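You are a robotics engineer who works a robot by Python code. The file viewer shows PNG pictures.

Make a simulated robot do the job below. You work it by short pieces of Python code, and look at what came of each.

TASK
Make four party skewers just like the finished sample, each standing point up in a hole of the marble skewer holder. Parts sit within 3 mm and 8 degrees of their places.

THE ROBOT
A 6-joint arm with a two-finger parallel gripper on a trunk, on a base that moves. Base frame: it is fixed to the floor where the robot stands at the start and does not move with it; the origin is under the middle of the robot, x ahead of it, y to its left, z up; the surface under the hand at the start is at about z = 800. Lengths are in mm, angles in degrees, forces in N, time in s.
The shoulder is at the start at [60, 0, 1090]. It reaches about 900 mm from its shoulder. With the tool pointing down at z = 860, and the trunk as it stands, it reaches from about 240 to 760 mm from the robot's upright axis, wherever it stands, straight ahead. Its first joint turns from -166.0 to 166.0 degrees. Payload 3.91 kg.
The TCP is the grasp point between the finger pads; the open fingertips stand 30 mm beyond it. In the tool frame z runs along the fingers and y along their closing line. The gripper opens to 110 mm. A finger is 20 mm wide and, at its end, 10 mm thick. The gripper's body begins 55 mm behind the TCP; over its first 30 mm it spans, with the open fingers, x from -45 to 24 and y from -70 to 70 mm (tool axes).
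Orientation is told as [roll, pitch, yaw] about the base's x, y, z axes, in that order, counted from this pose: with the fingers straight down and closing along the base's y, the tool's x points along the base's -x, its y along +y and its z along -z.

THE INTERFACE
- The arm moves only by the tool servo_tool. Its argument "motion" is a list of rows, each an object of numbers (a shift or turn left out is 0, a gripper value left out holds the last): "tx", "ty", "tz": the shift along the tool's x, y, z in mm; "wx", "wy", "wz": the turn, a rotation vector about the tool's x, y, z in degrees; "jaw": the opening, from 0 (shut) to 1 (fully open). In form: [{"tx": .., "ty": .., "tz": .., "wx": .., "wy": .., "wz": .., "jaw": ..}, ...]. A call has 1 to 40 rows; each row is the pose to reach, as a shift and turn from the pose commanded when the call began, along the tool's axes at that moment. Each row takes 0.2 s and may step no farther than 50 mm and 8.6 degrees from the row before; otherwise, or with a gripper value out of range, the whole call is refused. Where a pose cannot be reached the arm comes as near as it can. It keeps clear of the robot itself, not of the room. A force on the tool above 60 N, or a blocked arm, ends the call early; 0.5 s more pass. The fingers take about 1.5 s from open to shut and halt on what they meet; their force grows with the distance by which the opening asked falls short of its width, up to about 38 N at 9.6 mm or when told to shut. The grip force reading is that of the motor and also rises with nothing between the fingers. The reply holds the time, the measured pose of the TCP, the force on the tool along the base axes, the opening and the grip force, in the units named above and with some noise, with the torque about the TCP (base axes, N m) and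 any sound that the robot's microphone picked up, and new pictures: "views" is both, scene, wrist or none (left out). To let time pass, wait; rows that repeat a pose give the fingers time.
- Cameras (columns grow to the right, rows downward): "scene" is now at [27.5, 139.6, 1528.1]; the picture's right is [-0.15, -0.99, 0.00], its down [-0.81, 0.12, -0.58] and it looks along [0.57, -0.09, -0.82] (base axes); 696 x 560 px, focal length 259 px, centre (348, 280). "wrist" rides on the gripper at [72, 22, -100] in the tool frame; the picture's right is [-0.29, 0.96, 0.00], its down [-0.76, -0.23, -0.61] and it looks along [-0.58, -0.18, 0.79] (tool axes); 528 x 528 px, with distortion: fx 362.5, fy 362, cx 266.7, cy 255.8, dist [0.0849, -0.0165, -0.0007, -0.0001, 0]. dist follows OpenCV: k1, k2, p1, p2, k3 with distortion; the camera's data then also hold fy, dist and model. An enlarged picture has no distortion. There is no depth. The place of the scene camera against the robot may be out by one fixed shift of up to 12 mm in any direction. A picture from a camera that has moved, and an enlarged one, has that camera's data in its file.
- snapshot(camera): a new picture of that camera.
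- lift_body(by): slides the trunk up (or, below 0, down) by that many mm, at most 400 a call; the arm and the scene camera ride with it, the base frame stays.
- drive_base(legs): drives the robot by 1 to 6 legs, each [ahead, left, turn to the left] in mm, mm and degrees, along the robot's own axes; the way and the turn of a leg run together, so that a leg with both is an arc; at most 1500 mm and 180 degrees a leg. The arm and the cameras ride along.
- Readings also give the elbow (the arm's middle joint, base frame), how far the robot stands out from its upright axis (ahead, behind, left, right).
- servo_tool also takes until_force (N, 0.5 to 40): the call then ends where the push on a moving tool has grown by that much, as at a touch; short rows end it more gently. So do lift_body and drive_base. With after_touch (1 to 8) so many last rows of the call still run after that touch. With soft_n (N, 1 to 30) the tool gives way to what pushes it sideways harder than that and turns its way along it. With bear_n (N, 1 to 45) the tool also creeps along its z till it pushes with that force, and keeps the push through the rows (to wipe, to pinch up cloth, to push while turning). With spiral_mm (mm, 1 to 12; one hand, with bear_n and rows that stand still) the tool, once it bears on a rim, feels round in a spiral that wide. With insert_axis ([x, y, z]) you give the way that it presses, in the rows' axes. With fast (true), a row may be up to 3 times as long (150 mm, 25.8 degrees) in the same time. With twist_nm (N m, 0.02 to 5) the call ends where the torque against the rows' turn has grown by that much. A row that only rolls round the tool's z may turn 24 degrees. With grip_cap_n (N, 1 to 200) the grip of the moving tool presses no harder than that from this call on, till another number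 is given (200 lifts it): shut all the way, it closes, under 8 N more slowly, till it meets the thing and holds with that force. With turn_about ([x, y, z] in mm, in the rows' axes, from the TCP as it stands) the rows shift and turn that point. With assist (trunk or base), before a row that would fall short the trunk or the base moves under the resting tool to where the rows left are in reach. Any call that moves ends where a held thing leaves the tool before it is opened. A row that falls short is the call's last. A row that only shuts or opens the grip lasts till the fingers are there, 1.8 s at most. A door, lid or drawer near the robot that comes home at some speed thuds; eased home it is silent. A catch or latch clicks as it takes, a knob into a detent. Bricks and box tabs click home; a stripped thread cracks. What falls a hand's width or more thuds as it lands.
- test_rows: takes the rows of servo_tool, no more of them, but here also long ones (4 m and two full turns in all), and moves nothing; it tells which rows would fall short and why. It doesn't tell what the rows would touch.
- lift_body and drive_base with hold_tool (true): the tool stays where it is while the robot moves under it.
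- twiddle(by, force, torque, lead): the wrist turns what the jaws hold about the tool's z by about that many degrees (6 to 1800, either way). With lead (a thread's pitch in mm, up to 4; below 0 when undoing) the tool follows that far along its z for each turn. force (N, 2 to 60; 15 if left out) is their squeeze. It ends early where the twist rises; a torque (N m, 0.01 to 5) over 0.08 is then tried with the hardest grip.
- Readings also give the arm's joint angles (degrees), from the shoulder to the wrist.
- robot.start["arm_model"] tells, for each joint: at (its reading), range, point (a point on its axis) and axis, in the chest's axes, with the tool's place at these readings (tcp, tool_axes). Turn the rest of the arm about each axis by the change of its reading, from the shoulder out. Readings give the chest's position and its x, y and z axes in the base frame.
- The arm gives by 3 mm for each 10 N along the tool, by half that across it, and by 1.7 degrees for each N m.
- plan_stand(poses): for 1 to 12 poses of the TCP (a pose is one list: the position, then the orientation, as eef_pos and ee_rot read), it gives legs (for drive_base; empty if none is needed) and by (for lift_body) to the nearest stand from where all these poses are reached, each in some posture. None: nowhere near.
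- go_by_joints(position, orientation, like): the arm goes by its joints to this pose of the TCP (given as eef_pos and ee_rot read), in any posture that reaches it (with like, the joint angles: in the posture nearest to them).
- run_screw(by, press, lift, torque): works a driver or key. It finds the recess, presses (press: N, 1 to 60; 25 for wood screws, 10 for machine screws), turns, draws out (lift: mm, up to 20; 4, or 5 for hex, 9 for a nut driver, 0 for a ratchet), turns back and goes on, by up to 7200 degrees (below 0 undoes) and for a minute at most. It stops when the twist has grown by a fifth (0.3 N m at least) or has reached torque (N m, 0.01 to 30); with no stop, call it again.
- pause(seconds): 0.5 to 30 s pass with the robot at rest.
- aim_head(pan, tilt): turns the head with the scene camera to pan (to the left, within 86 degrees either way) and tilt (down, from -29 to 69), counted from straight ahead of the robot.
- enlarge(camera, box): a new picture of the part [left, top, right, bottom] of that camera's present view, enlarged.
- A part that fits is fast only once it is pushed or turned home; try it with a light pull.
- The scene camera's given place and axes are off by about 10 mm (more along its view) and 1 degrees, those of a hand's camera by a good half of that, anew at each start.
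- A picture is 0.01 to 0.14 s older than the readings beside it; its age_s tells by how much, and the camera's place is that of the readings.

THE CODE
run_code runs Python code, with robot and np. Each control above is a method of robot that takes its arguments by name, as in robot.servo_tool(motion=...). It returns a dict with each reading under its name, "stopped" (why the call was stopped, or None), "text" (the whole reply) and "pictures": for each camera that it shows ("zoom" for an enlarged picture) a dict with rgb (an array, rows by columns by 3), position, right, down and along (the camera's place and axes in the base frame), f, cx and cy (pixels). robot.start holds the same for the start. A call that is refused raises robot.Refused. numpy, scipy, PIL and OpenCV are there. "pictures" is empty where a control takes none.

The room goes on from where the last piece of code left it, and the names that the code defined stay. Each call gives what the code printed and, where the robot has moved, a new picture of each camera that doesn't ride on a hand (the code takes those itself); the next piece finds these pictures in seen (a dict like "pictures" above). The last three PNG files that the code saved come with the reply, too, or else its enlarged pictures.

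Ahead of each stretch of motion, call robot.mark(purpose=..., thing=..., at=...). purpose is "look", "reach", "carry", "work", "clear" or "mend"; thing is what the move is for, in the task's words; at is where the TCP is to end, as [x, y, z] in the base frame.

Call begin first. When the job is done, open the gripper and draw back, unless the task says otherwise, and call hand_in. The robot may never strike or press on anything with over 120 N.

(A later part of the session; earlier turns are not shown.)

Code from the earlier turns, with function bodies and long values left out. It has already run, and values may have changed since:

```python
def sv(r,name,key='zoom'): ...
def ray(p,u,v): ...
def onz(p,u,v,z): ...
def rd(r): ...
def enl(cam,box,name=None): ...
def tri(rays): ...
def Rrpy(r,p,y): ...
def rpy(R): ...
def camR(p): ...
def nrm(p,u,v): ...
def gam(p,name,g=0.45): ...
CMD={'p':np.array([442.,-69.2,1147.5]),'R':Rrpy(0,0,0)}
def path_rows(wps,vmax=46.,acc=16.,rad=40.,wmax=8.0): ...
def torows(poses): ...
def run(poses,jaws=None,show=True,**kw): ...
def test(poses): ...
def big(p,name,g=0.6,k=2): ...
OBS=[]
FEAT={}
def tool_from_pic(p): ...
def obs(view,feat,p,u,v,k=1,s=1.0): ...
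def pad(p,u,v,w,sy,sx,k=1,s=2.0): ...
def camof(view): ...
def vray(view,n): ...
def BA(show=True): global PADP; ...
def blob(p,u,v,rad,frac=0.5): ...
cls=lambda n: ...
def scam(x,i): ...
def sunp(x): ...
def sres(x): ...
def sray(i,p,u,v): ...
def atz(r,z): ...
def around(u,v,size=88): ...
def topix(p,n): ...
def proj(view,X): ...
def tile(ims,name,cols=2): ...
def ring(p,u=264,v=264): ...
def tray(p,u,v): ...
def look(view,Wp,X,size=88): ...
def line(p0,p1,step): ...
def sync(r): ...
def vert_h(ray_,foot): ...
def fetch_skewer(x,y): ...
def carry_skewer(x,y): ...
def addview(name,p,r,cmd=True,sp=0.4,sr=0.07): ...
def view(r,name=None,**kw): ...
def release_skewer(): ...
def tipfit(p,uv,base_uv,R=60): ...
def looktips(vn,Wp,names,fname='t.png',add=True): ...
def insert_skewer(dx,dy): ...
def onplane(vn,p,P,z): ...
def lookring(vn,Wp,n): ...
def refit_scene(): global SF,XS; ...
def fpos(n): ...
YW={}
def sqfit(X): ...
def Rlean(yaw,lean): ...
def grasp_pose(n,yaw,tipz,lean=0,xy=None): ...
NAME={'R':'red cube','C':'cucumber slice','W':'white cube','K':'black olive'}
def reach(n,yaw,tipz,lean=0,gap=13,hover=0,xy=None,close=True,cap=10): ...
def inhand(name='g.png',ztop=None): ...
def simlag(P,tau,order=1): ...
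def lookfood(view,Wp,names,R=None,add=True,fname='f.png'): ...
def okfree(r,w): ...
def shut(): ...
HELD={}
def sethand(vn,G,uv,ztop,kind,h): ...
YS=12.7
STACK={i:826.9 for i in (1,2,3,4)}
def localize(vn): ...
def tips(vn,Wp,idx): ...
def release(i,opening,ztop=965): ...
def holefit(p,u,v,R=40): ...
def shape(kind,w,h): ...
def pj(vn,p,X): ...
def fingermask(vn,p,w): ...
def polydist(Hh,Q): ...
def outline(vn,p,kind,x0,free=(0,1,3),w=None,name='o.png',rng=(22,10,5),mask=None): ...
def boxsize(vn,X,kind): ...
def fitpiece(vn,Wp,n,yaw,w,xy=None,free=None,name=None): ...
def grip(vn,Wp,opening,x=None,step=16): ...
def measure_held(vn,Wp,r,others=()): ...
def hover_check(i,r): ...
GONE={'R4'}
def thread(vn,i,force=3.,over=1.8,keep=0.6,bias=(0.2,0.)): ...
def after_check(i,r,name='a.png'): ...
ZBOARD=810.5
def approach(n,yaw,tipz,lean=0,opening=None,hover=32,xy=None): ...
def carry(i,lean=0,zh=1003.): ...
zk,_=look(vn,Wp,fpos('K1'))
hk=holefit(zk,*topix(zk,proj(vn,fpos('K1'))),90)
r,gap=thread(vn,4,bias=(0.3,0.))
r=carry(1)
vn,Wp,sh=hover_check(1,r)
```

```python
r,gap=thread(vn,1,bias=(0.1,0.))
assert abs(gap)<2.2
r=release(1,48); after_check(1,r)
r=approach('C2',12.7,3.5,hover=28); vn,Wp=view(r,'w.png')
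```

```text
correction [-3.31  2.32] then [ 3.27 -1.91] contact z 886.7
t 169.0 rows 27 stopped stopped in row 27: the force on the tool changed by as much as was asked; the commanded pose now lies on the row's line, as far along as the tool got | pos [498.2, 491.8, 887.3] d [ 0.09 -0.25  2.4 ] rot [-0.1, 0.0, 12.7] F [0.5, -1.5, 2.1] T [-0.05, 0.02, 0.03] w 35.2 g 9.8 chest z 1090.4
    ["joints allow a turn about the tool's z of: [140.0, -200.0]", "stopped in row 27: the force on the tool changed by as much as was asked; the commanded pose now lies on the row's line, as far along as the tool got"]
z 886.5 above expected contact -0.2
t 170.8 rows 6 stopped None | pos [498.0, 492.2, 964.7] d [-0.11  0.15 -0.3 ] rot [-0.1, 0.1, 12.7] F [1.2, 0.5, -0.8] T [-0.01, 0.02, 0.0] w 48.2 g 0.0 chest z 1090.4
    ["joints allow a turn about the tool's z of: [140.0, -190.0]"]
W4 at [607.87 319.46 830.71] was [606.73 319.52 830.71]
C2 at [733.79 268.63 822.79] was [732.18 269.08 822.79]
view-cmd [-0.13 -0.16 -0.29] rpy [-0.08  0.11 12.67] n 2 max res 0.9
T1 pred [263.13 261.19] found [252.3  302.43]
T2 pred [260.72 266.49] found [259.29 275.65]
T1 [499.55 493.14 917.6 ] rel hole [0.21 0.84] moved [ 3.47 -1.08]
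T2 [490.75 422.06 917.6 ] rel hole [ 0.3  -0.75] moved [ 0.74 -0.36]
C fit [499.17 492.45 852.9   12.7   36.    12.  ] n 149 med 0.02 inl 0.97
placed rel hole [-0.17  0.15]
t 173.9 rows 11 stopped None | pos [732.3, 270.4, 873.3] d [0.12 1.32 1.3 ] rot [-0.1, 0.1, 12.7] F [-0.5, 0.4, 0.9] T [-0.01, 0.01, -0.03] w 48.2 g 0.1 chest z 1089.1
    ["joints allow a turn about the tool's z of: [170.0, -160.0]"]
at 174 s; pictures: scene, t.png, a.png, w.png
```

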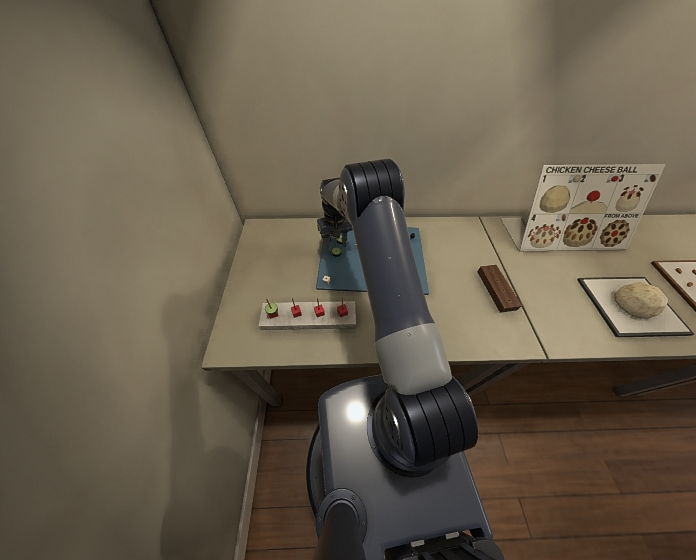

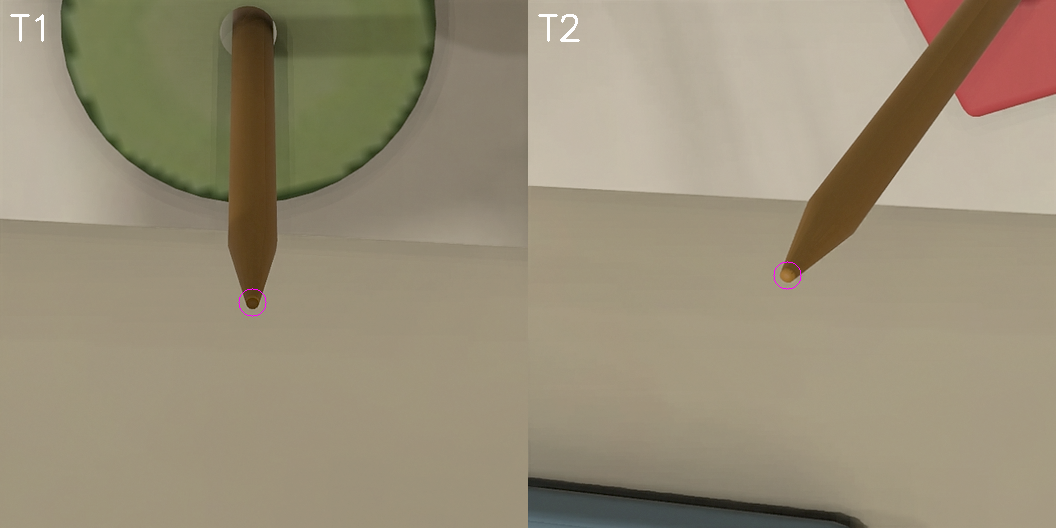

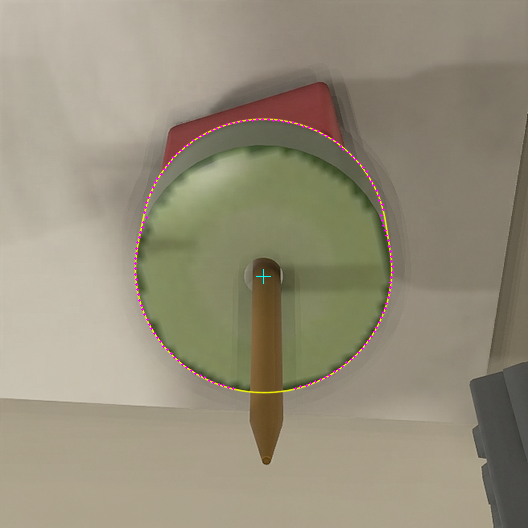

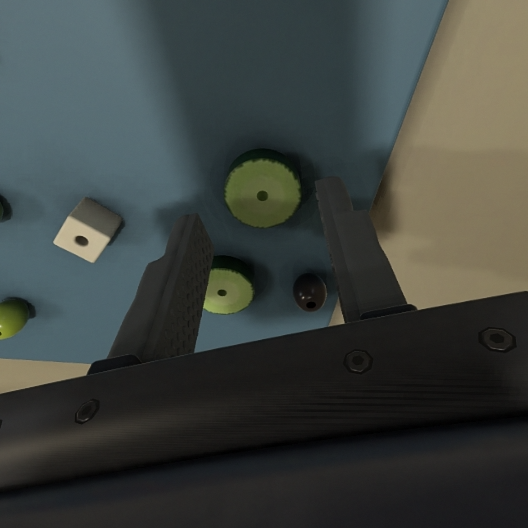

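```python
def cycle(vn,Wp,i,opening,next_open,others=(),lean=0,zh=1003.):
    n=HELD['plan'][0]
    r,vn,Wp=grip(vn,Wp,opening); measure_held(vn,Wp,r,others); GONE.add(n)
    assert abs(HELD['bot'][1])<0.7 and abs(HELD['bot'][0])<(2.5 if not lean else 6)
    r=carry(i,lean,zh); vn,Wp,sh=hover_check(i,r); HELD['vn']=vn
    assert np.linalg.norm(sh)<0.6 and np.linalg.norm((FEAT['T%d'%i]-FEAT['H%d'%i])[:2])<4.8
    r,gap=thread(vn,i,bias=(0.1,0.))
    assert abs(gap)<2.2
    r=release(i,next_open); after_check(i,r); return r
FEAT.pop('W1',None); OBS[:]=[o for o in OBS if o[1]!='W1']
lookfood(vn,Wp,['W1','C1'],fname=None); localize(vn)
x,_=fitpiece(vn,Wp,'W1',-40.4,48.); YW['W1']=x[3]; FEAT['W1']=np.array([x[0],x[1],830.4]); YW['W2']=-42.8; YW['W3']=-22.7
r=cycle(vn,Wp,2,48.,48,['W1'])
r=approach('C1',35,3.5,hover=28); vn,Wp=view(r,'w.png')
```

```text
W1 at [747.13 182.44 830.57] was [746.48 182.57 830.57]
C1 at [792.89 241.78 822.36] was [792.06 241.62 822.36]
view-cmd [-0.14  0.1  -0.09] rpy [-0.11  0.11 12.7 ] n 1 max res 0.8
W fit [746.65 182.48 810.5  -43.14  20.    20.  ] n 160 med 0.55 inl 0.76
C fit [732.23 269.26 810.5   12.7   36.    12.  ] n 160 med 0.48 inl 0.84
t 175.2 rows 4 stopped None | pos [732.2, 269.9, 844.3] d [0.   0.77 0.3 ] rot [-0.1, 0.1, 12.7] F [0.5, 0.8, -0.9] T [-0.05, 0.02, -0.02] w 48.2 g 0.0 chest z 1089.1
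    ["joints allow a turn about the tool's z of: [170.0, -160.0]"]
t 176.3 rows 1 stopped None | pos [732.0, 269.4, 844.1] d [-0.2   0.27  0.1 ] rot [-0.2, 0.2, 12.7] F [0.6, -0.3, -0.8] T [0.03, 0.0, -0.06] w 35.3 g 7.7 chest z 1089.1
    ['mean force: [-0.05, -0.04, -0.11]', "joints allow a turn about the tool's z of: [170.0, -160.0]"]
W1 at [747.02 181.82 830.4 ] was [746.65 182.48 830.4 ]
view-cmd [-0.19  0.41 -0.13] rpy [-0.18  0.17 12.7 ] n 1 max res 0.7
C fit [732.25 269.39 810.5   12.7   36.    12.  ] n 100 med 0.45 inl 0.94
in hand bottom [-0.31 -0.1  33.37] dyaw -0.0
t 179.9 rows 12 stopped None | pos [490.0, 422.9, 1002.6] d [-0.13  1.11 -0.4 ] rot [0.0, 0.0, 12.7] F [-0.1, -0.4, 0.1] T [0.0, 0.01, 0.03] w 35.3 g 7.2 chest z 1090.6
    ["joints allow a turn about the tool's z of: [150.0, -190.0]"]
W4 at [606.74 319.4  830.71] was [606.73 319.52 830.71]
G2 at [734.37 134.17 831.77] was [733.85 134.51 831.77]
view-cmd [ 0.02  0.37 -0.43] rpy [ 0.03 -0.01 12.68] n 2 max res 0.4
T2 pred [261.13 261.56] found [261.92 257.51]
T2 [490.37 422.16 917.6 ] rel hole [-0.08 -0.65] moved [-0.38  0.1 ]
C fit [490.51 422.11 969.2   12.7   36.    12.  ] n 100 med 0.05 inl 1.0
held shift [ 0.05 -0.04] bottom-tip [ 0.1  -0.01 51.6 ]
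correction [-0.15  0.04] then [0.08 0.65] contact z 886.4
t 186.0 rows 27 stopped stopped in row 27: the force on the tool changed by as much as was asked; the commanded pose now lies on the row's line, as far along as the tool got | pos [490.6, 422.3, 887.1] d [ 0.55 -0.19  2.47] rot [0.0, 0.0, 12.7] F [-0.2, -0.3, -1.3] T [-0.05, -0.02, -0.03] w 35.3 g 7.6 chest z 1090.6
    ["joints allow a turn about the tool's z of: [150.0, -190.0]", "stopped in row 27: the force on the tool changed by as much as was asked; the commanded pose now lies on the row's line, as far along as the tool got"]
z 886.6 above expected contact 0.2
t 187.8 rows 6 stopped None | pos [489.9, 423.1, 965.1] d [-0.15  0.61  0.1 ] rot [0.0, 0.0, 12.7] F [0.8, 0.3, 0.0] T [-0.01, -0.01, 0.02] w 48.2 g 0.0 chest z 1090.6
    ["joints allow a turn about the tool's z of: [150.0, -190.0]"]
W4 not found
view-cmd [ 0.08  0.18 -0.12] rpy [-0.02 -0.03 12.68] n 0 max res 0.0
T2 pred [262.86 262.46] found [269.13 271.53]
T3 pred [259.69 264.5 ] found [255.45 275.72]
T2 [491.18 422.58 917.6 ] rel hole [ 0.74 -0.23] moved [0.82 0.42]
T3 [482.01 352.51 917.6 ] rel hole [ 0.47 -0.85] moved [ 0.89 -0.63]
C fit [490.65 423.02 852.8   12.7   36.    12.  ] n 149 med 0.48 inl 0.95
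placed rel hole [0.21 0.2 ]
t 191.2 rows 12 stopped None | pos [791.2, 240.9, 870.7] d [-0.86 -0.72 -1.3 ] rot [-0.1, 0.0, 34.7] F [-0.2, 0.5, -0.4] T [0.02, 0.02, 0.01] w 48.2 g 0.1 chest z 1090.5
    ["joints allow a turn about the tool's z of: [200.0, -140.0]"]
at 191 s; pictures: scene, t.png, a.png, w.png
```

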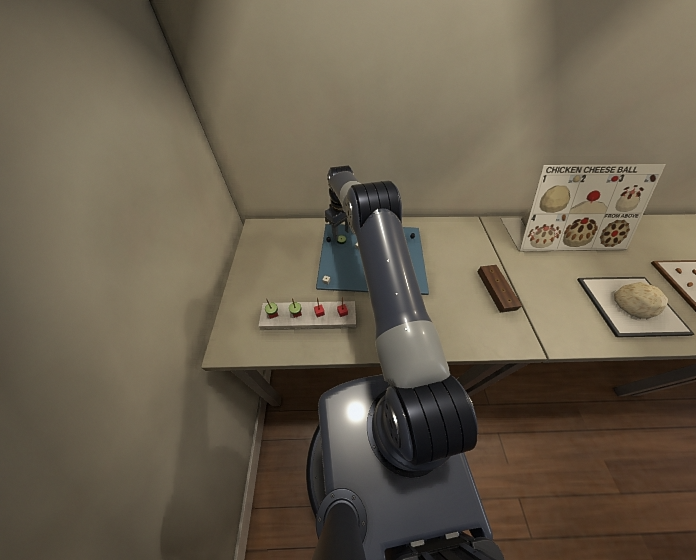

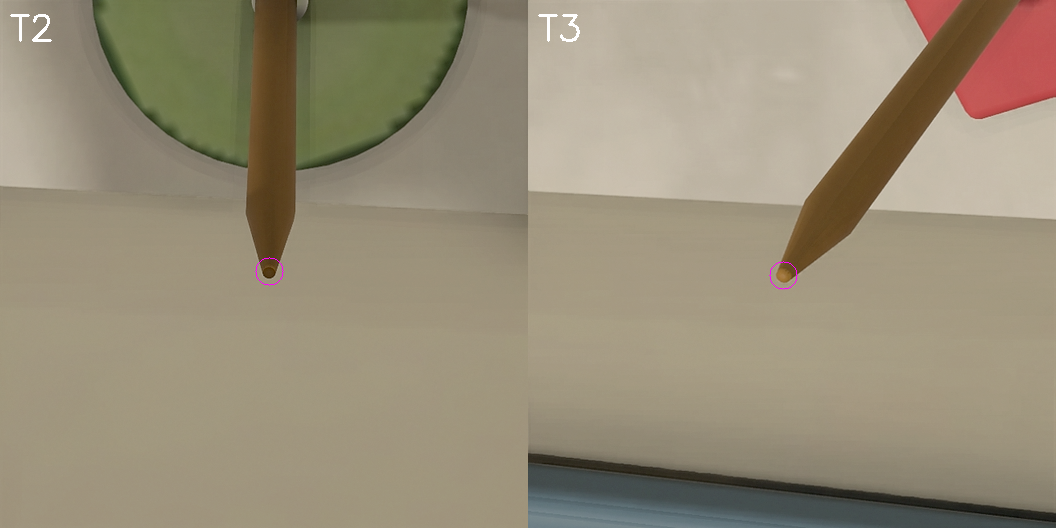

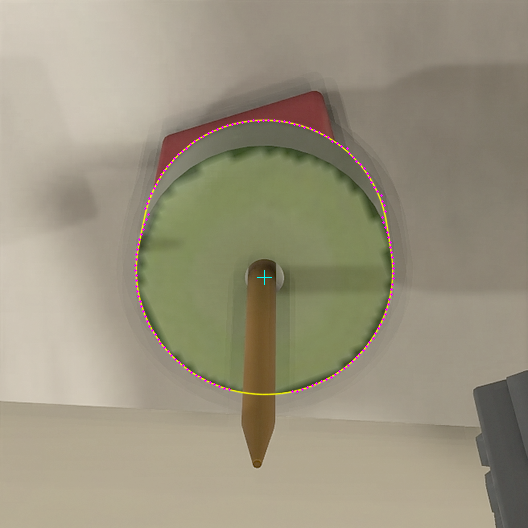

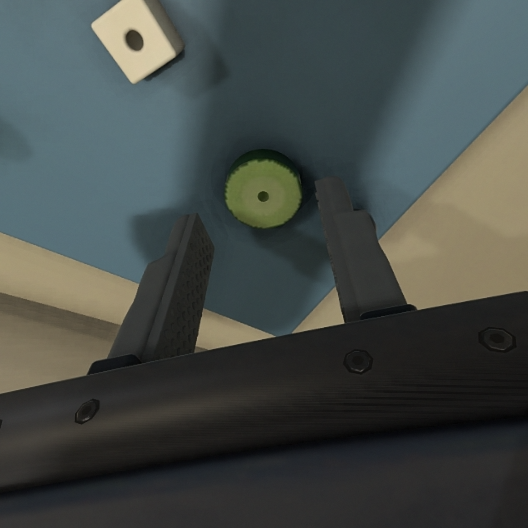

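```python
REFS=['W4','O2','O1','W3','G2','C4','W1']
lookfood(vn,Wp,['W1'],fname=None); localize(vn)
r=cycle(vn,Wp,3,48.,48,['W1'])
r=approach('C4',12.7,3.5,hover=28); vn,Wp=view(r,'w.png')
```

```text
W1 at [746.81 182.58 830.4 ] was [746.65 182.48 830.4 ]
view-cmd [-0.24 -0.16 -0.34] rpy [-0.1  -0.01 34.75] n 1 max res 0.3
C fit [792.09 242.08 810.5   35.    36.    12.  ] n 160 med 0.46 inl 0.98
t 192.3 rows 4 stopped None | pos [791.1, 243.5, 844.1] d [-1.    1.42  0.1 ] rot [-0.1, 0.0, 34.7] F [0.2, -0.3, -0.5] T [-0.01, 0.0, 0.0] w 48.2 g 0.1 chest z 1090.5
    ["joints allow a turn about the tool's z of: [200.0, -140.0]"]
t 193.7 rows 1 stopped None | pos [791.5, 243.6, 844.6] d [-0.6   1.52  0.6 ] rot [0.0, 0.2, 34.8] F [0.5, 0.5, 1.7] T [0.06, 0.02, -0.01] w 34.9 g 6.8 chest z 1090.5
    ['mean force: [0.01, 0.01, 0.29]', "joints allow a turn about the tool's z of: [200.0, -140.0]"]
W1 at [746.58 182.08 830.4 ] was [746.65 182.48 830.4 ]
view-cmd [-0.32  0.88 -0.15] rpy [-0.    0.18 34.83] n 1 max res 0.7
C fit [791.4  242.53 810.5   35.    36.    12.  ] n 98 med 0.46 inl 0.98
in hand bottom [ 0.46 -0.13 33.35] dyaw 0.2
t 197.4 rows 13 stopped None | pos [481.8, 353.2, 1002.1] d [-0.32  0.76 -0.9 ] rot [0.0, 0.0, 12.6] F [-0.5, 0.8, -0.3] T [-0.01, 0.01, 0.0] w 34.9 g 6.8 chest z 1089.2
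    ["joints allow a turn about the tool's z of: [160.0, -180.0]"]
W4 not found
O2 at [597.12 158.5  830.66] was [596.49 158.18 830.66]
O1 at [662.73 145.7  830.45] was [661.88 145.52 830.45]
W3 at [689.    92.57 830.31] was [687.98  92.5  830.31]
G2 at [735.18 134.43 831.77] was [733.85 134.51 831.77]
W1 not found
view-cmd [-0.19  0.36 -0.6 ] rpy [-0.02  0.05 12.59] n 4 max res 0.6
T3 pred [265.65 263.33] found [271.35 256.51]
T3 [481.4  353.07 917.6 ] rel hole [-0.14 -0.29] moved [-0.61  0.56]
C fit [481.54 352.56 969.05  12.7   36.    12.  ] n 98 med 0.47 inl 0.99
held shift [0.05 0.01] bottom-tip [ 0.09 -0.52 51.45]
correction [-0.23  0.54] then [0.14 0.29] contact z 886.6
t 203.5 rows 27 stopped stopped in row 27: the force on the tool changed by as much as was asked; the commanded pose now lies on the row's line, as far along as the tool got | pos [482.1, 352.9, 886.8] d [ 0.07 -0.37  1.99] rot [0.0, 0.0, 12.6] F [-0.6, 0.4, -0.2] T [0.02, -0.02, -0.02] w 34.9 g 7.1 chest z 1089.2
    ["joints allow a turn about the tool's z of: [160.0, -180.0]", "stopped in row 27: the force on the tool changed by as much as was asked; the commanded pose now lies on the row's line, as far along as the tool got"]
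z 886.5 above expected contact -0.1
t 205.3 rows 6 stopped None | pos [481.7, 352.2, 966.4] d [-0.33 -1.07  1.4 ] rot [-0.1, 0.0, 12.6] F [0.1, 0.1, -0.7] T [0.01, -0.02, 0.02] w 48.2 g 0.0 chest z 1089.2
    ["joints allow a turn about the tool's z of: [160.0, -180.0]"]
W4 at [606.79 319.75 830.71] was [606.73 319.52 830.71]
O2 at [596.57 158.39 830.66] was [596.49 158.18 830.66]
O1 at [662.22 145.52 830.45] was [661.88 145.52 830.45]
W3 at [688.62  92.31 830.31] was [687.98  92.5  830.31]
view-cmd [ 0.29 -0.43  0.25] rpy [-0.1   0.04 12.61] n 4 max res 0.5
T3 pred [266.52 264.16] found [265.27 262.49]
T4 pred [261.7  265.85] found [256.65 260.13]
T3 [481.25 352.99 917.6 ] rel hole [-0.29 -0.37] moved [-0.15 -0.08]
T4 [472.6  283.51 917.6 ] rel hole [-0.02 -0.4 ] moved [-0.49 -0.22]
C fit [480.98 352.98 852.9   12.7   36.    12.  ] n 148 med 0.54 inl 0.98
placed rel hole [-0.56 -0.39]
t 208.9 rows 12 stopped None | pos [668.0, 36.4, 872.3] d [-0.7  0.   0.3] rot [0.0, 0.1, 12.6] F [-0.4, -0.1, 0.8] T [-0.02, 0.0, -0.03] w 48.2 g 0.3 chest z 1089.9
    ["joints allow a turn about the tool's z of: [200.0, -140.0]"]
at 209 s; pictures: scene, t.png, a.png, w.png
```

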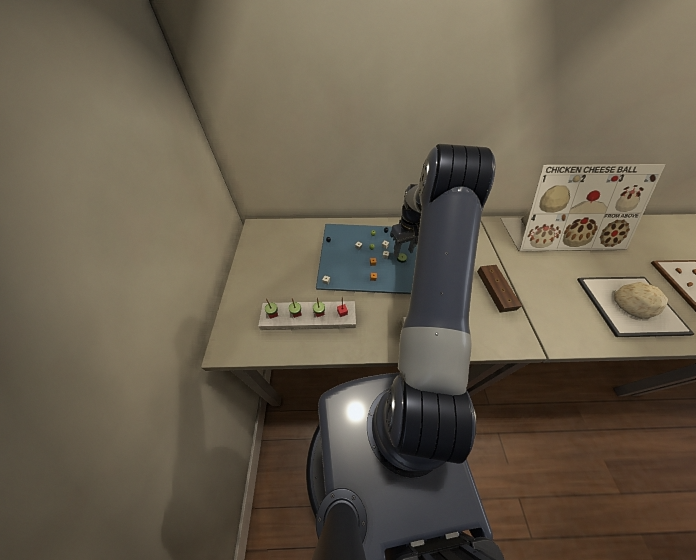

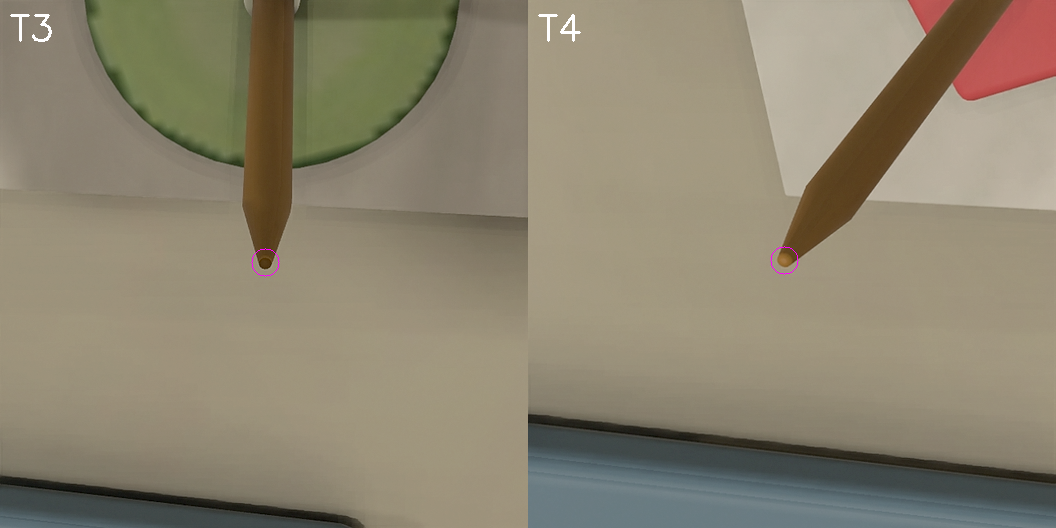

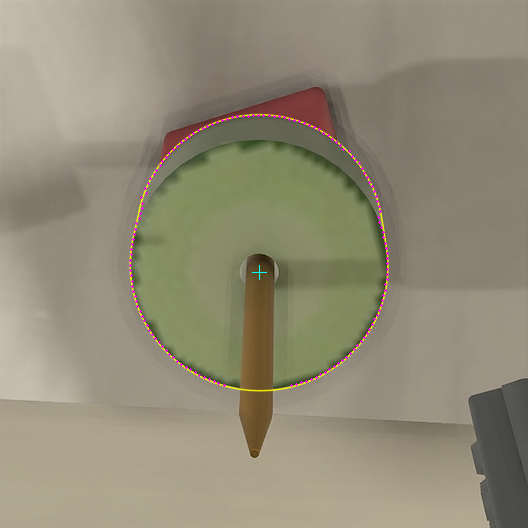

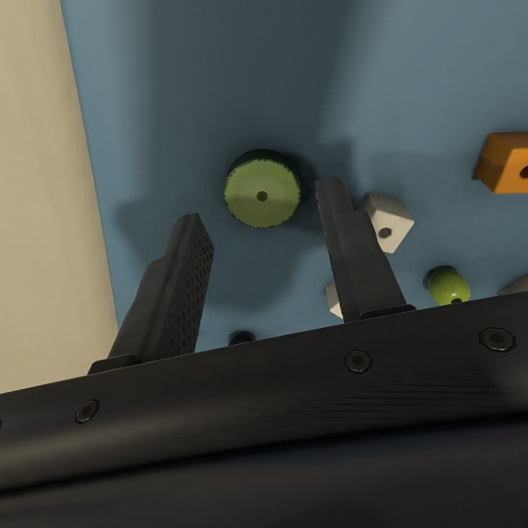

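```python
lookfood(vn,Wp,['W3','G2'],fname=None); localize(vn)
r=cycle(vn,Wp,4,48.,46,['W3'])
r=approach('W4',-25.6,6,opening=33,hover=30); vn,Wp=view(r,'w.png')
```

```text
W3 at [688.35  93.15 830.31] was [687.98  92.5  830.31]
view-cmd [ 0.01 -0.22 -0.55] rpy [-0.01  0.1  12.63] n 1 max res 1.0
C fit [668.81  36.26 810.5   12.7   36.    12.  ] n 160 med 0.75 inl 0.91
t 209.9 rows 4 stopped None | pos [667.8, 36.2, 843.4] d [-0.91 -0.1  -0.6 ] rot [0.0, 0.1, 12.6] F [1.0, 0.1, 0.8] T [0.0, 0.03, -0.02] w 48.2 g 0.0 chest z 1089.9
    ["joints allow a turn about the tool's z of: [200.0, -140.0]"]
t 211.3 rows 1 stopped None | pos [669.6, 36.5, 844.8] d [0.89 0.2  0.8 ] rot [-0.2, -0.1, 12.6] F [1.2, -0.9, 2.0] T [0.01, 0.02, 0.01] w 35.2 g 8.2 chest z 1089.9
    ['mean force: [0.12, 0.12, 0.79]', "joints allow a turn about the tool's z of: [200.0, -140.0]"]
W3 not found
view-cmd [ 0.47  0.26 -0.01] rpy [-0.17 -0.1  12.6 ] n 0 max res 0.0
C fit [669.41  36.3  810.5   12.7   36.    12.  ] n 101 med 0.44 inl 0.9
in hand bottom [-0.12 -0.2  33.49] dyaw 0.1
t 214.4 rows 13 stopped None | pos [471.2, 284.6, 1004.7] d [-0.94  1.22  1.7 ] rot [-0.3, -0.1, 12.6] F [-0.2, -0.3, 0.2] T [0.01, 0.02, -0.01] w 35.3 g 8.1 chest z 1090.8
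    ["joints allow a turn about the tool's z of: [170.0, -170.0]"]
W4 not found
O2 at [596.81 158.51 830.66] was [596.49 158.18 830.66]
O1 not found
W3 at [688.04  93.12 830.31] was [687.98  92.5  830.31]
G2 not found
view-cmd [-0.48  0.71  0.52] rpy [-0.27 -0.09 12.58] n 2 max res 0.4
T4 pred [266.61 264.3 ] found [262.85 272.57]
T4 [473.37 283.11 917.6 ] rel hole [ 0.75 -0.81] moved [ 0.77 -0.4 ]
C fit [471.96 283.81 970.04  12.7   36.    12.  ] n 101 med 0.04 inl 0.97
held shift [0.05 0.03] bottom-tip [-1.47  0.67 52.44]
correction [ 1.21 -0.51] then [-0.75  0.81] contact z 886.1
t 220.5 rows 27 stopped stopped in row 27: the force on the tool changed by as much as was asked; the commanded pose now lies on the row's line, as far along as the tool got | pos [472.4, 284.7, 886.6] d [-0.21  1.02  2.33] rot [-0.1, 0.0, 12.6] F [-0.2, 0.3, 1.1] T [0.03, 0.02, 0.0] w 35.3 g 8.0 chest z 1090.8
    ["joints allow a turn about the tool's z of: [170.0, -170.0]", "stopped in row 27: the force on the tool changed by as much as was asked; the commanded pose now lies on the row's line, as far along as the tool got"]
z 886.3 above expected contact 0.2
t 222.4 rows 6 stopped None | pos [471.5, 284.8, 965.7] d [-1.11  1.12  0.7 ] rot [-0.2, 0.0, 12.6] F [-0.1, -0.6, -0.7] T [0.0, 0.01, -0.01] w 45.9 g 0.0 chest z 1090.8
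    ["joints allow a turn about the tool's z of: [170.0, -170.0]"]
W4 at [607.28 319.69 830.71] was [606.73 319.52 830.71]
O2 at [597.04 158.41 830.66] was [596.49 158.18 830.66]
O1 not found
W3 at [688.78  92.64 830.31] was [687.98  92.5  830.31]
view-cmd [-0.55  0.44 -0.09] rpy [-0.18 -0.02 12.57] n 3 max res 0.6
T4 pred [265.42 262.61] found [287.4  252.62]
T4 [472.63 284.86 917.6 ] rel hole [0.   0.95] moved [-0.75  1.76]
C fit [472.56 284.75 852.9   12.7   36.    12.  ] n 149 med 0.5 inl 0.98
placed rel hole [-0.07  0.83]
t 225.0 rows 8 stopped None | pos [604.7, 320.3, 877.4] d [-2.03  0.78  0.9 ] rot [-0.1, 0.0, -25.7] F [0.0, 0.2, -0.6] T [0.02, 0.0, -0.04] w 34.3 g 0.0 chest z 1089.4
    ["joints allow a turn about the tool's z of: [130.0, -210.0]"]
at 225 s; pictures: scene, t.png, a.png, w.png
```

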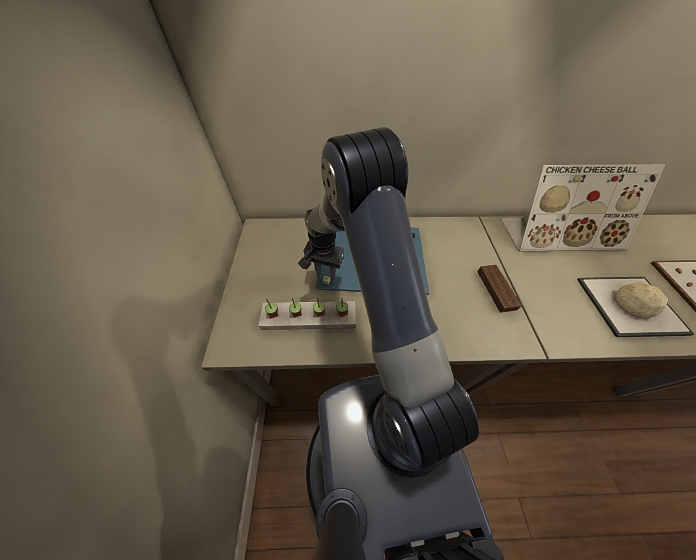

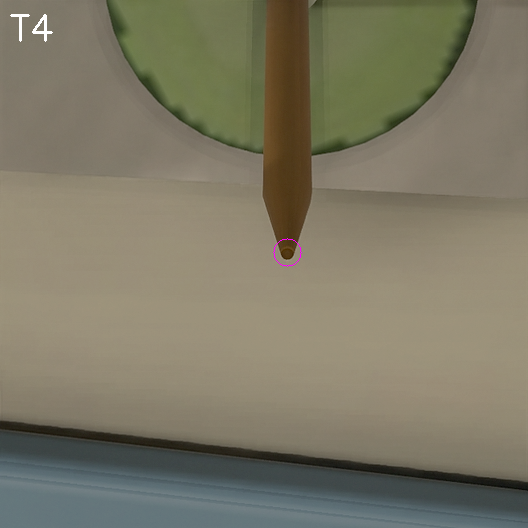

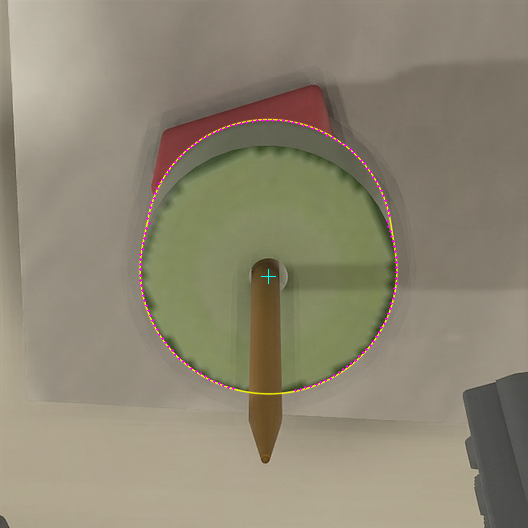

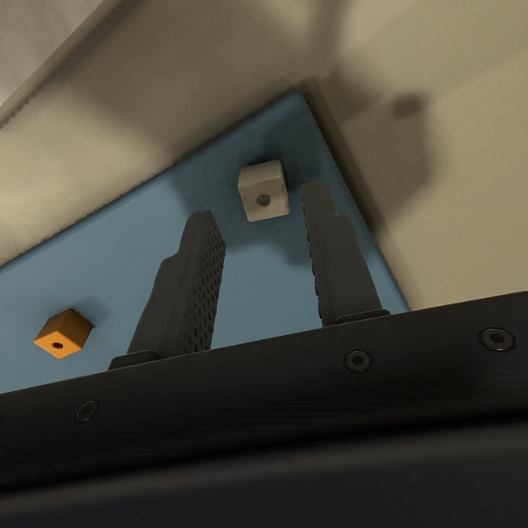

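```python
lookfood(vn,Wp,['O1','W4'],fname=None); localize(vn); OBS[:]=[o for o in OBS if not(o[0]==vn and o[1]=='W4')]
r,vn,Wp=grip(vn,Wp,34.); measure_held(vn,Wp,r,['O1']); GONE.add('W4')
assert abs(HELD['bot'][1])<0.7 and abs(HELD['bot'][0])<2.5
r=carry(1,0,985.); vn,Wp,sh=hover_check(1,r)
```

```text
W4 at [607.05 319.93 830.71] was [606.73 319.52 830.71]
view-cmd [-0.92  0.09  0.27] rpy [ -0.08   0.   -25.72] n 1 max res 0.7
W fit [607.31 319.4  810.5  -28.34  20.    20.  ] n 160 med 0.72 inl 0.93
t 227.1 rows 4 stopped None | pos [607.9, 319.2, 845.2] d [ 0.23 -0.08 -1.3 ] rot [-0.2, -0.3, -28.4] F [0.1, 0.3, -0.5] T [0.02, 0.01, -0.03] w 32.8 g 0.2 chest z 1089.4
    ["joints allow a turn about the tool's z of: [130.0, -210.0]"]
t 228.5 rows 1 stopped None | pos [607.8, 318.9, 845.1] d [ 0.13 -0.38 -1.4 ] rot [0.0, 0.0, -28.2] F [0.2, 0.3, 0.9] T [-0.03, 0.02, 0.0] w 19.5 g 7.8 chest z 1089.4
    ['mean force: [-0.13, -0.3, 0.03]', "joints allow a turn about the tool's z of: [130.0, -210.0]"]
view-cmd [ 0.18 -0.19 -0.6 ] rpy [ -0.05  -0.01 -28.24] n 0 max res 0.0
W fit [607.03 319.25 810.5  -28.05  20.    20.  ] n 58 med 0.03 inl 0.98
in hand bottom [ 0.81 -0.22 35.4 ] dyaw 0.2
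t 231.6 rows 13 stopped None | pos [499.3, 493.8, 984.9] d [-0.69  0.57 -0.1 ] rot [-0.3, 0.0, 12.5] F [-0.3, 0.2, -0.8] T [0.01, -0.02, 0.0] w 19.5 g 6.9 chest z 1089.4
    ["joints allow a turn about the tool's z of: [140.0, -190.0]"]
view-cmd [-0.09  0.24 -0.32] rpy [-0.28 -0.02 12.56] n 0 max res 0.0
T1 pred [265.44 260.14] found [257.4 259.1]
T1 [499.41 492.48 917.6 ] rel hole [0.07 0.17] moved [-0.14 -0.66]
W fit [499.17 492.97 949.28  12.8   20.    20.  ] n 58 med 0.02 inl 0.98
held shift [-0.04  0.05] bottom-tip [-0.2   0.45 31.68]
at 232 s; pictures: scene, w.png, t.png, o.png
```

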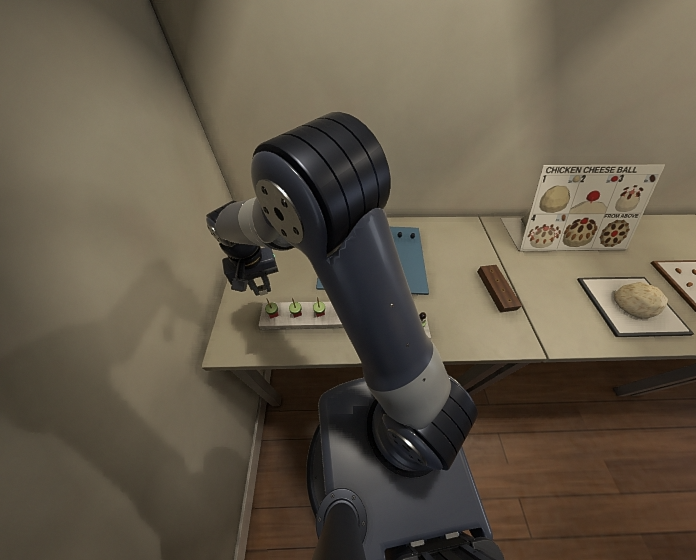

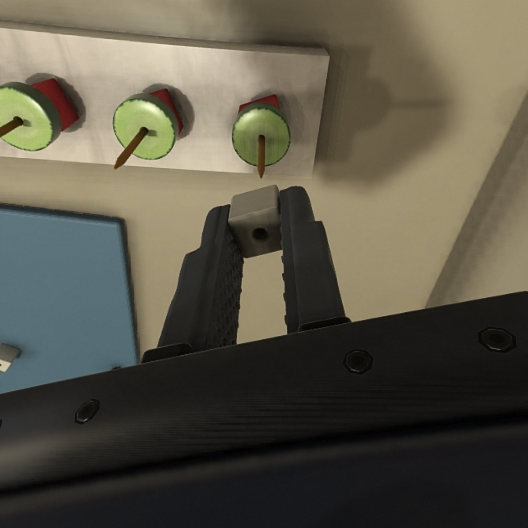

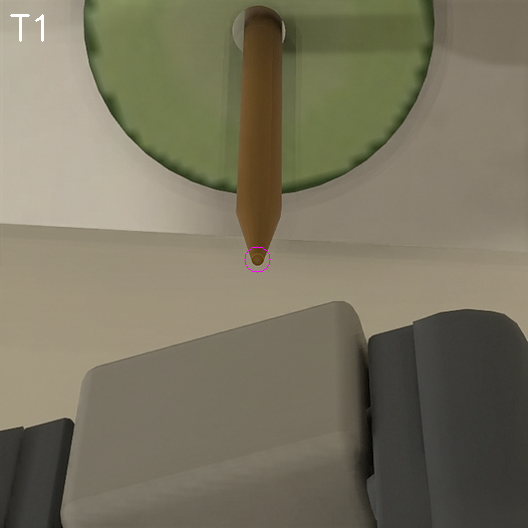

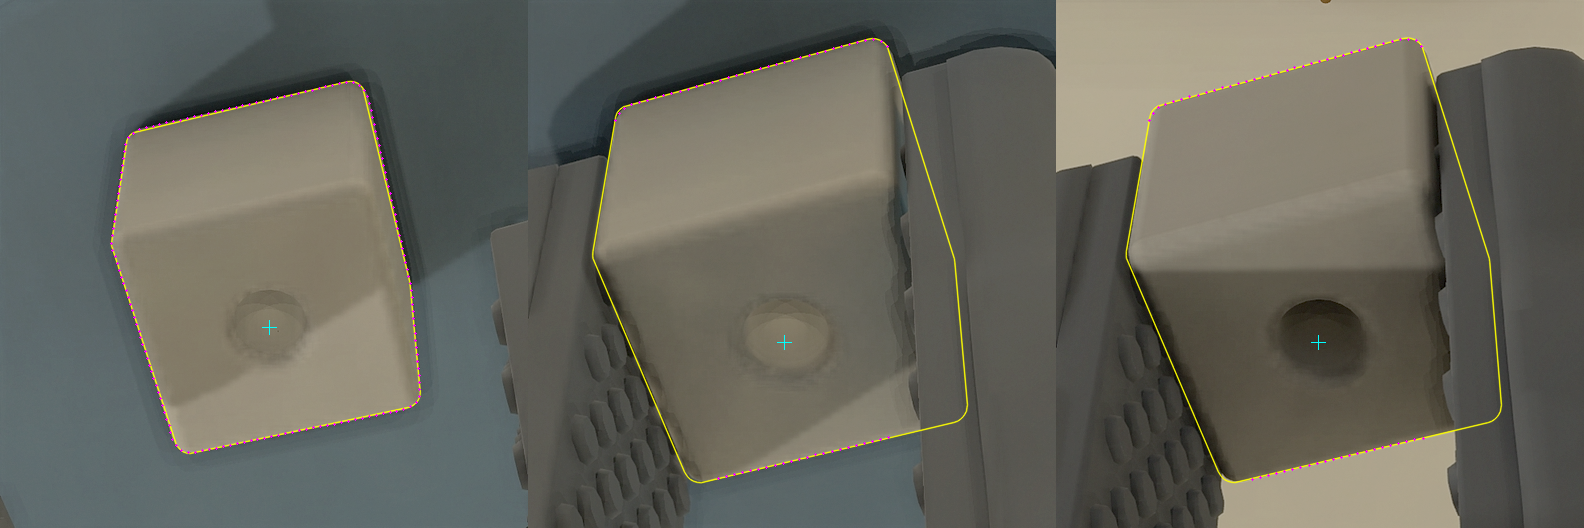

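```python
MEANOFF=np.array([0.05,0.3,-0.1])
r,gap=thread(vn,1,bias=(0.1,0.))
assert abs(gap)<2.2
r=release(1,33); after_check(1,r)
r=approach('W1',46.9,6,hover=30); vn,Wp=view(r,'w.png')
```

```text
correction [ 0.24 -0.47] then [-0.07 -0.17] contact z 900.5
t 236.5 rows 21 stopped stopped in row 21: the force on the tool changed by as much as was asked; the commanded pose now lies on the row's line, as far along as the tool got | pos [499.9, 492.9, 900.0] d [-0.26  0.31  1.27] rot [-0.3, 0.0, 12.5] F [0.0, -0.7, -0.4] T [-0.05, 0.03, -0.02] w 19.5 g 7.1 chest z 1089.4
    ["joints allow a turn about the tool's z of: [140.0, -190.0]", "stopped in row 21: the force on the tool changed by as much as was asked; the commanded pose now lies on the row's line, as far along as the tool got"]
z 899.8 above expected contact -0.8
t 238.3 rows 5 stopped None | pos [499.9, 493.6, 965.5] d [-0.26  1.01  0.5 ] rot [-0.3, 0.1, 12.5] F [-0.3, 0.0, 0.0] T [-0.01, -0.02, -0.02] w 32.3 g 0.0 chest z 1089.4
    ["joints allow a turn about the tool's z of: [140.0, -190.0]"]
view-cmd [0.22 0.2  0.3 ] rpy [-0.28  0.04 12.54] n 0 max res 0.0
T1 pred [261.24 263.18] found [268.23 253.49]
T2 pred [262.23 266.  ] found [257.95 249.61]
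T1 [498.62 493.08 917.6 ] rel hole [-0.72  0.77] moved [-0.79  0.6 ]
T2 [489.84 422.72 917.6 ] rel hole [-0.61 -0.09] moved [-1.34  0.14]
W fit [499.22 492.45 864.9   12.45  20.    20.  ] n 146 med 0.46 inl 0.88
placed rel hole [-0.12  0.15]
t 241.3 rows 12 stopped None | pos [746.4, 182.8, 877.1] d [-0.25  0.32  0.6 ] rot [-0.1, 0.1, 46.9] F [-0.4, 0.5, 0.4] T [0.02, 0.03, 0.01] w 32.3 g 0.0 chest z 1091.3
    ["joints allow a turn about the tool's z of: [220.0, -120.0]"]
at 241 s; pictures: scene, t.png, a.png, w.png
```

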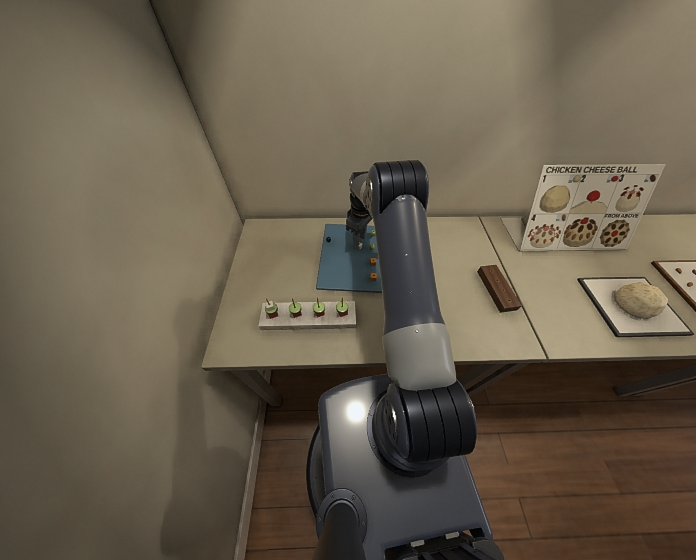

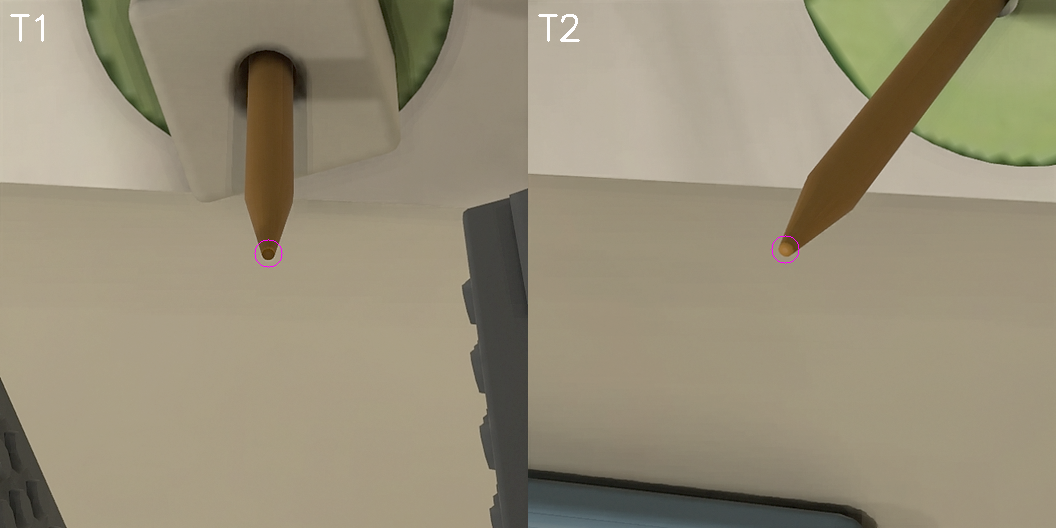

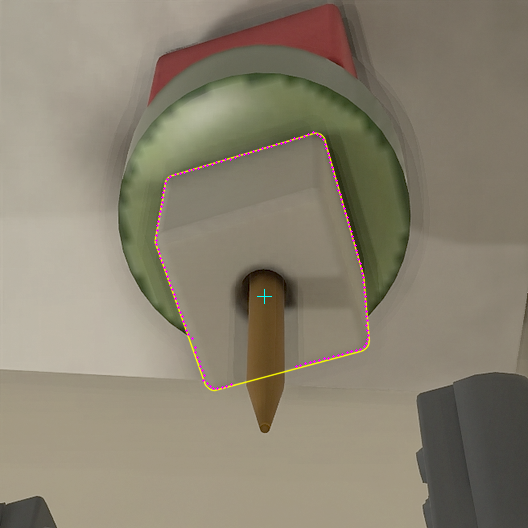

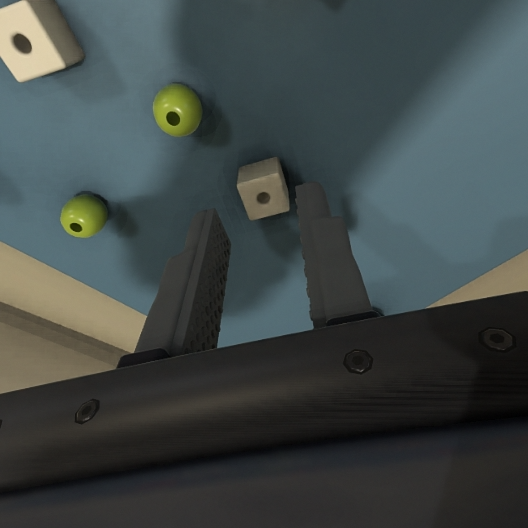

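```python
lookfood(vn,Wp,['G2','W2','G1'],fname=None); localize(vn)
r=cycle(vn,Wp,2,32.5,33,['G2'],zh=985.)
r=approach('W3',-22.7,6,hover=30); vn,Wp=view(r,'w.png')
```

```text
G2 at [733.74 135.04 831.77] was [733.85 134.51 831.77]
W2 at [737.69  82.46 830.44] was [737.8   82.13 830.44]
G1 at [804.17 114.48 832.05] was [804.22 114.42 832.05]
view-cmd [ 0.54 -0.37 -0.07] rpy [-0.08  0.03 46.92] n 2 max res 0.9
W fit [746.74 182.72 810.5   47.09  20.    20.  ] n 160 med 0.02 inl 1.0
t 242.5 rows 4 stopped None | pos [745.9, 183.6, 847.6] d [-0.56  0.77  1.1 ] rot [-0.1, 0.1, 46.9] F [0.2, -0.1, -0.1] T [0.02, 0.0, -0.04] w 32.3 g 0.0 chest z 1091.3
    ["joints allow a turn about the tool's z of: [220.0, -120.0]"]
t 243.9 rows 1 stopped None | pos [746.1, 183.2, 848.0] d [-0.36  0.37  1.5 ] rot [0.0, 0.2, 46.9] F [1.0, 0.5, 2.1] T [0.0, -0.03, -0.01] w 19.8 g 7.2 chest z 1091.3
    ['mean force: [0.04, 0.08, 0.49]', "joints allow a turn about the tool's z of: [220.0, -120.0]"]
G2 at [733.82 134.51 831.77] was [733.85 134.51 831.77]
view-cmd [0.28 0.19 0.57] rpy [ 0.01  0.11 46.94] n 1 max res 0.0
W fit [746.55 182.52 810.5   47.05  20.    20.  ] n 59 med 0.04 inl 1.0
in hand bottom [ 0.43 -0.21 36.57] dyaw 0.1
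t 247.1 rows 14 stopped None | pos [488.2, 422.8, 986.0] d [-1.71  0.08  1.  ] rot [-0.1, 0.0, 12.6] F [0.1, -0.1, -1.8] T [0.01, -0.02, 0.0] w 19.8 g 6.8 chest z 1089.7
    ["joints allow a turn about the tool's z of: [150.0, -190.0]"]
G2 at [735.14 134.2  831.77] was [733.85 134.51 831.77]
view-cmd [-0.66  0.08  0.48] rpy [-0.11  0.03 12.57] n 1 max res 0.5
T2 pred [261.43 261.28] found [254.71 268.13]
T2 [490.42 422.11 917.6 ] rel hole [-0.02 -0.71] moved [ 0.59 -0.61]
W fit [488.86 422.45 948.91  12.66  20.    20.  ] n 59 med 0.04 inl 1.0
held shift [-0.01  0.02] bottom-tip [-1.55  0.32 31.31]
correction [ 1.37 -0.41] then [0.02 0.71] contact z 901.1
t 252.1 rows 21 stopped stopped in row 21: the force on the tool changed by as much as was asked; the commanded pose now lies on the row's line, as far along as the tool got | pos [491.5, 422.9, 900.5] d [ 0.2  -0.12  1.18] rot [-0.1, 0.0, 12.6] F [-0.5, 0.0, 0.3] T [0.01, 0.0, -0.01] w 19.8 g 6.7 chest z 1089.7
    ["joints allow a turn about the tool's z of: [150.0, -190.0]", "stopped in row 21: the force on the tool changed by as much as was asked; the commanded pose now lies on the row's line, as far along as the tool got"]
z 900.2 above expected contact -0.9
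t 253.7 rows 5 stopped None | pos [490.8, 423.5, 966.0] d [-0.5   0.48  1.  ] rot [-0.1, 0.1, 12.6] F [1.1, -0.2, 0.5] T [-0.01, 0.0, 0.04] w 32.8 g 0.0 chest z 1089.7
    ["joints allow a turn about the tool's z of: [150.0, -190.0]"]
view-cmd [-0.22  0.3   0.33] rpy [-0.09  0.11 12.61] n 0 max res 0.0
T2 pred [266.14 262.78] found [269.35 263.47]
T3 pred [261.26 265.37] found [261.22 268.33]
T2 [490.5  422.35 917.6 ] rel hole [ 0.05 -0.47] moved [0.08 0.24]
T3 [481.48 352.9  917.6 ] rel hole [-0.05 -0.46] moved [ 0.24 -0.09]
W fit [490.96 422.78 864.8   12.7   20.    20.  ] n 146 med 0.24 inl 0.99
placed rel hole [ 0.51 -0.03]
t 257.3 rows 12 stopped None | pos [687.5, 92.8, 877.7] d [-0.48  0.3   1.2 ] rot [0.1, 0.2, -22.9] F [-0.3, -0.8, -0.4] T [-0.01, -0.02, 0.02] w 32.8 g 0.0 chest z 1089.4
    ["joints allow a turn about the tool's z of: [160.0, -180.0]"]
at 257 s; pictures: scene, t.png, a.png, w.png
```

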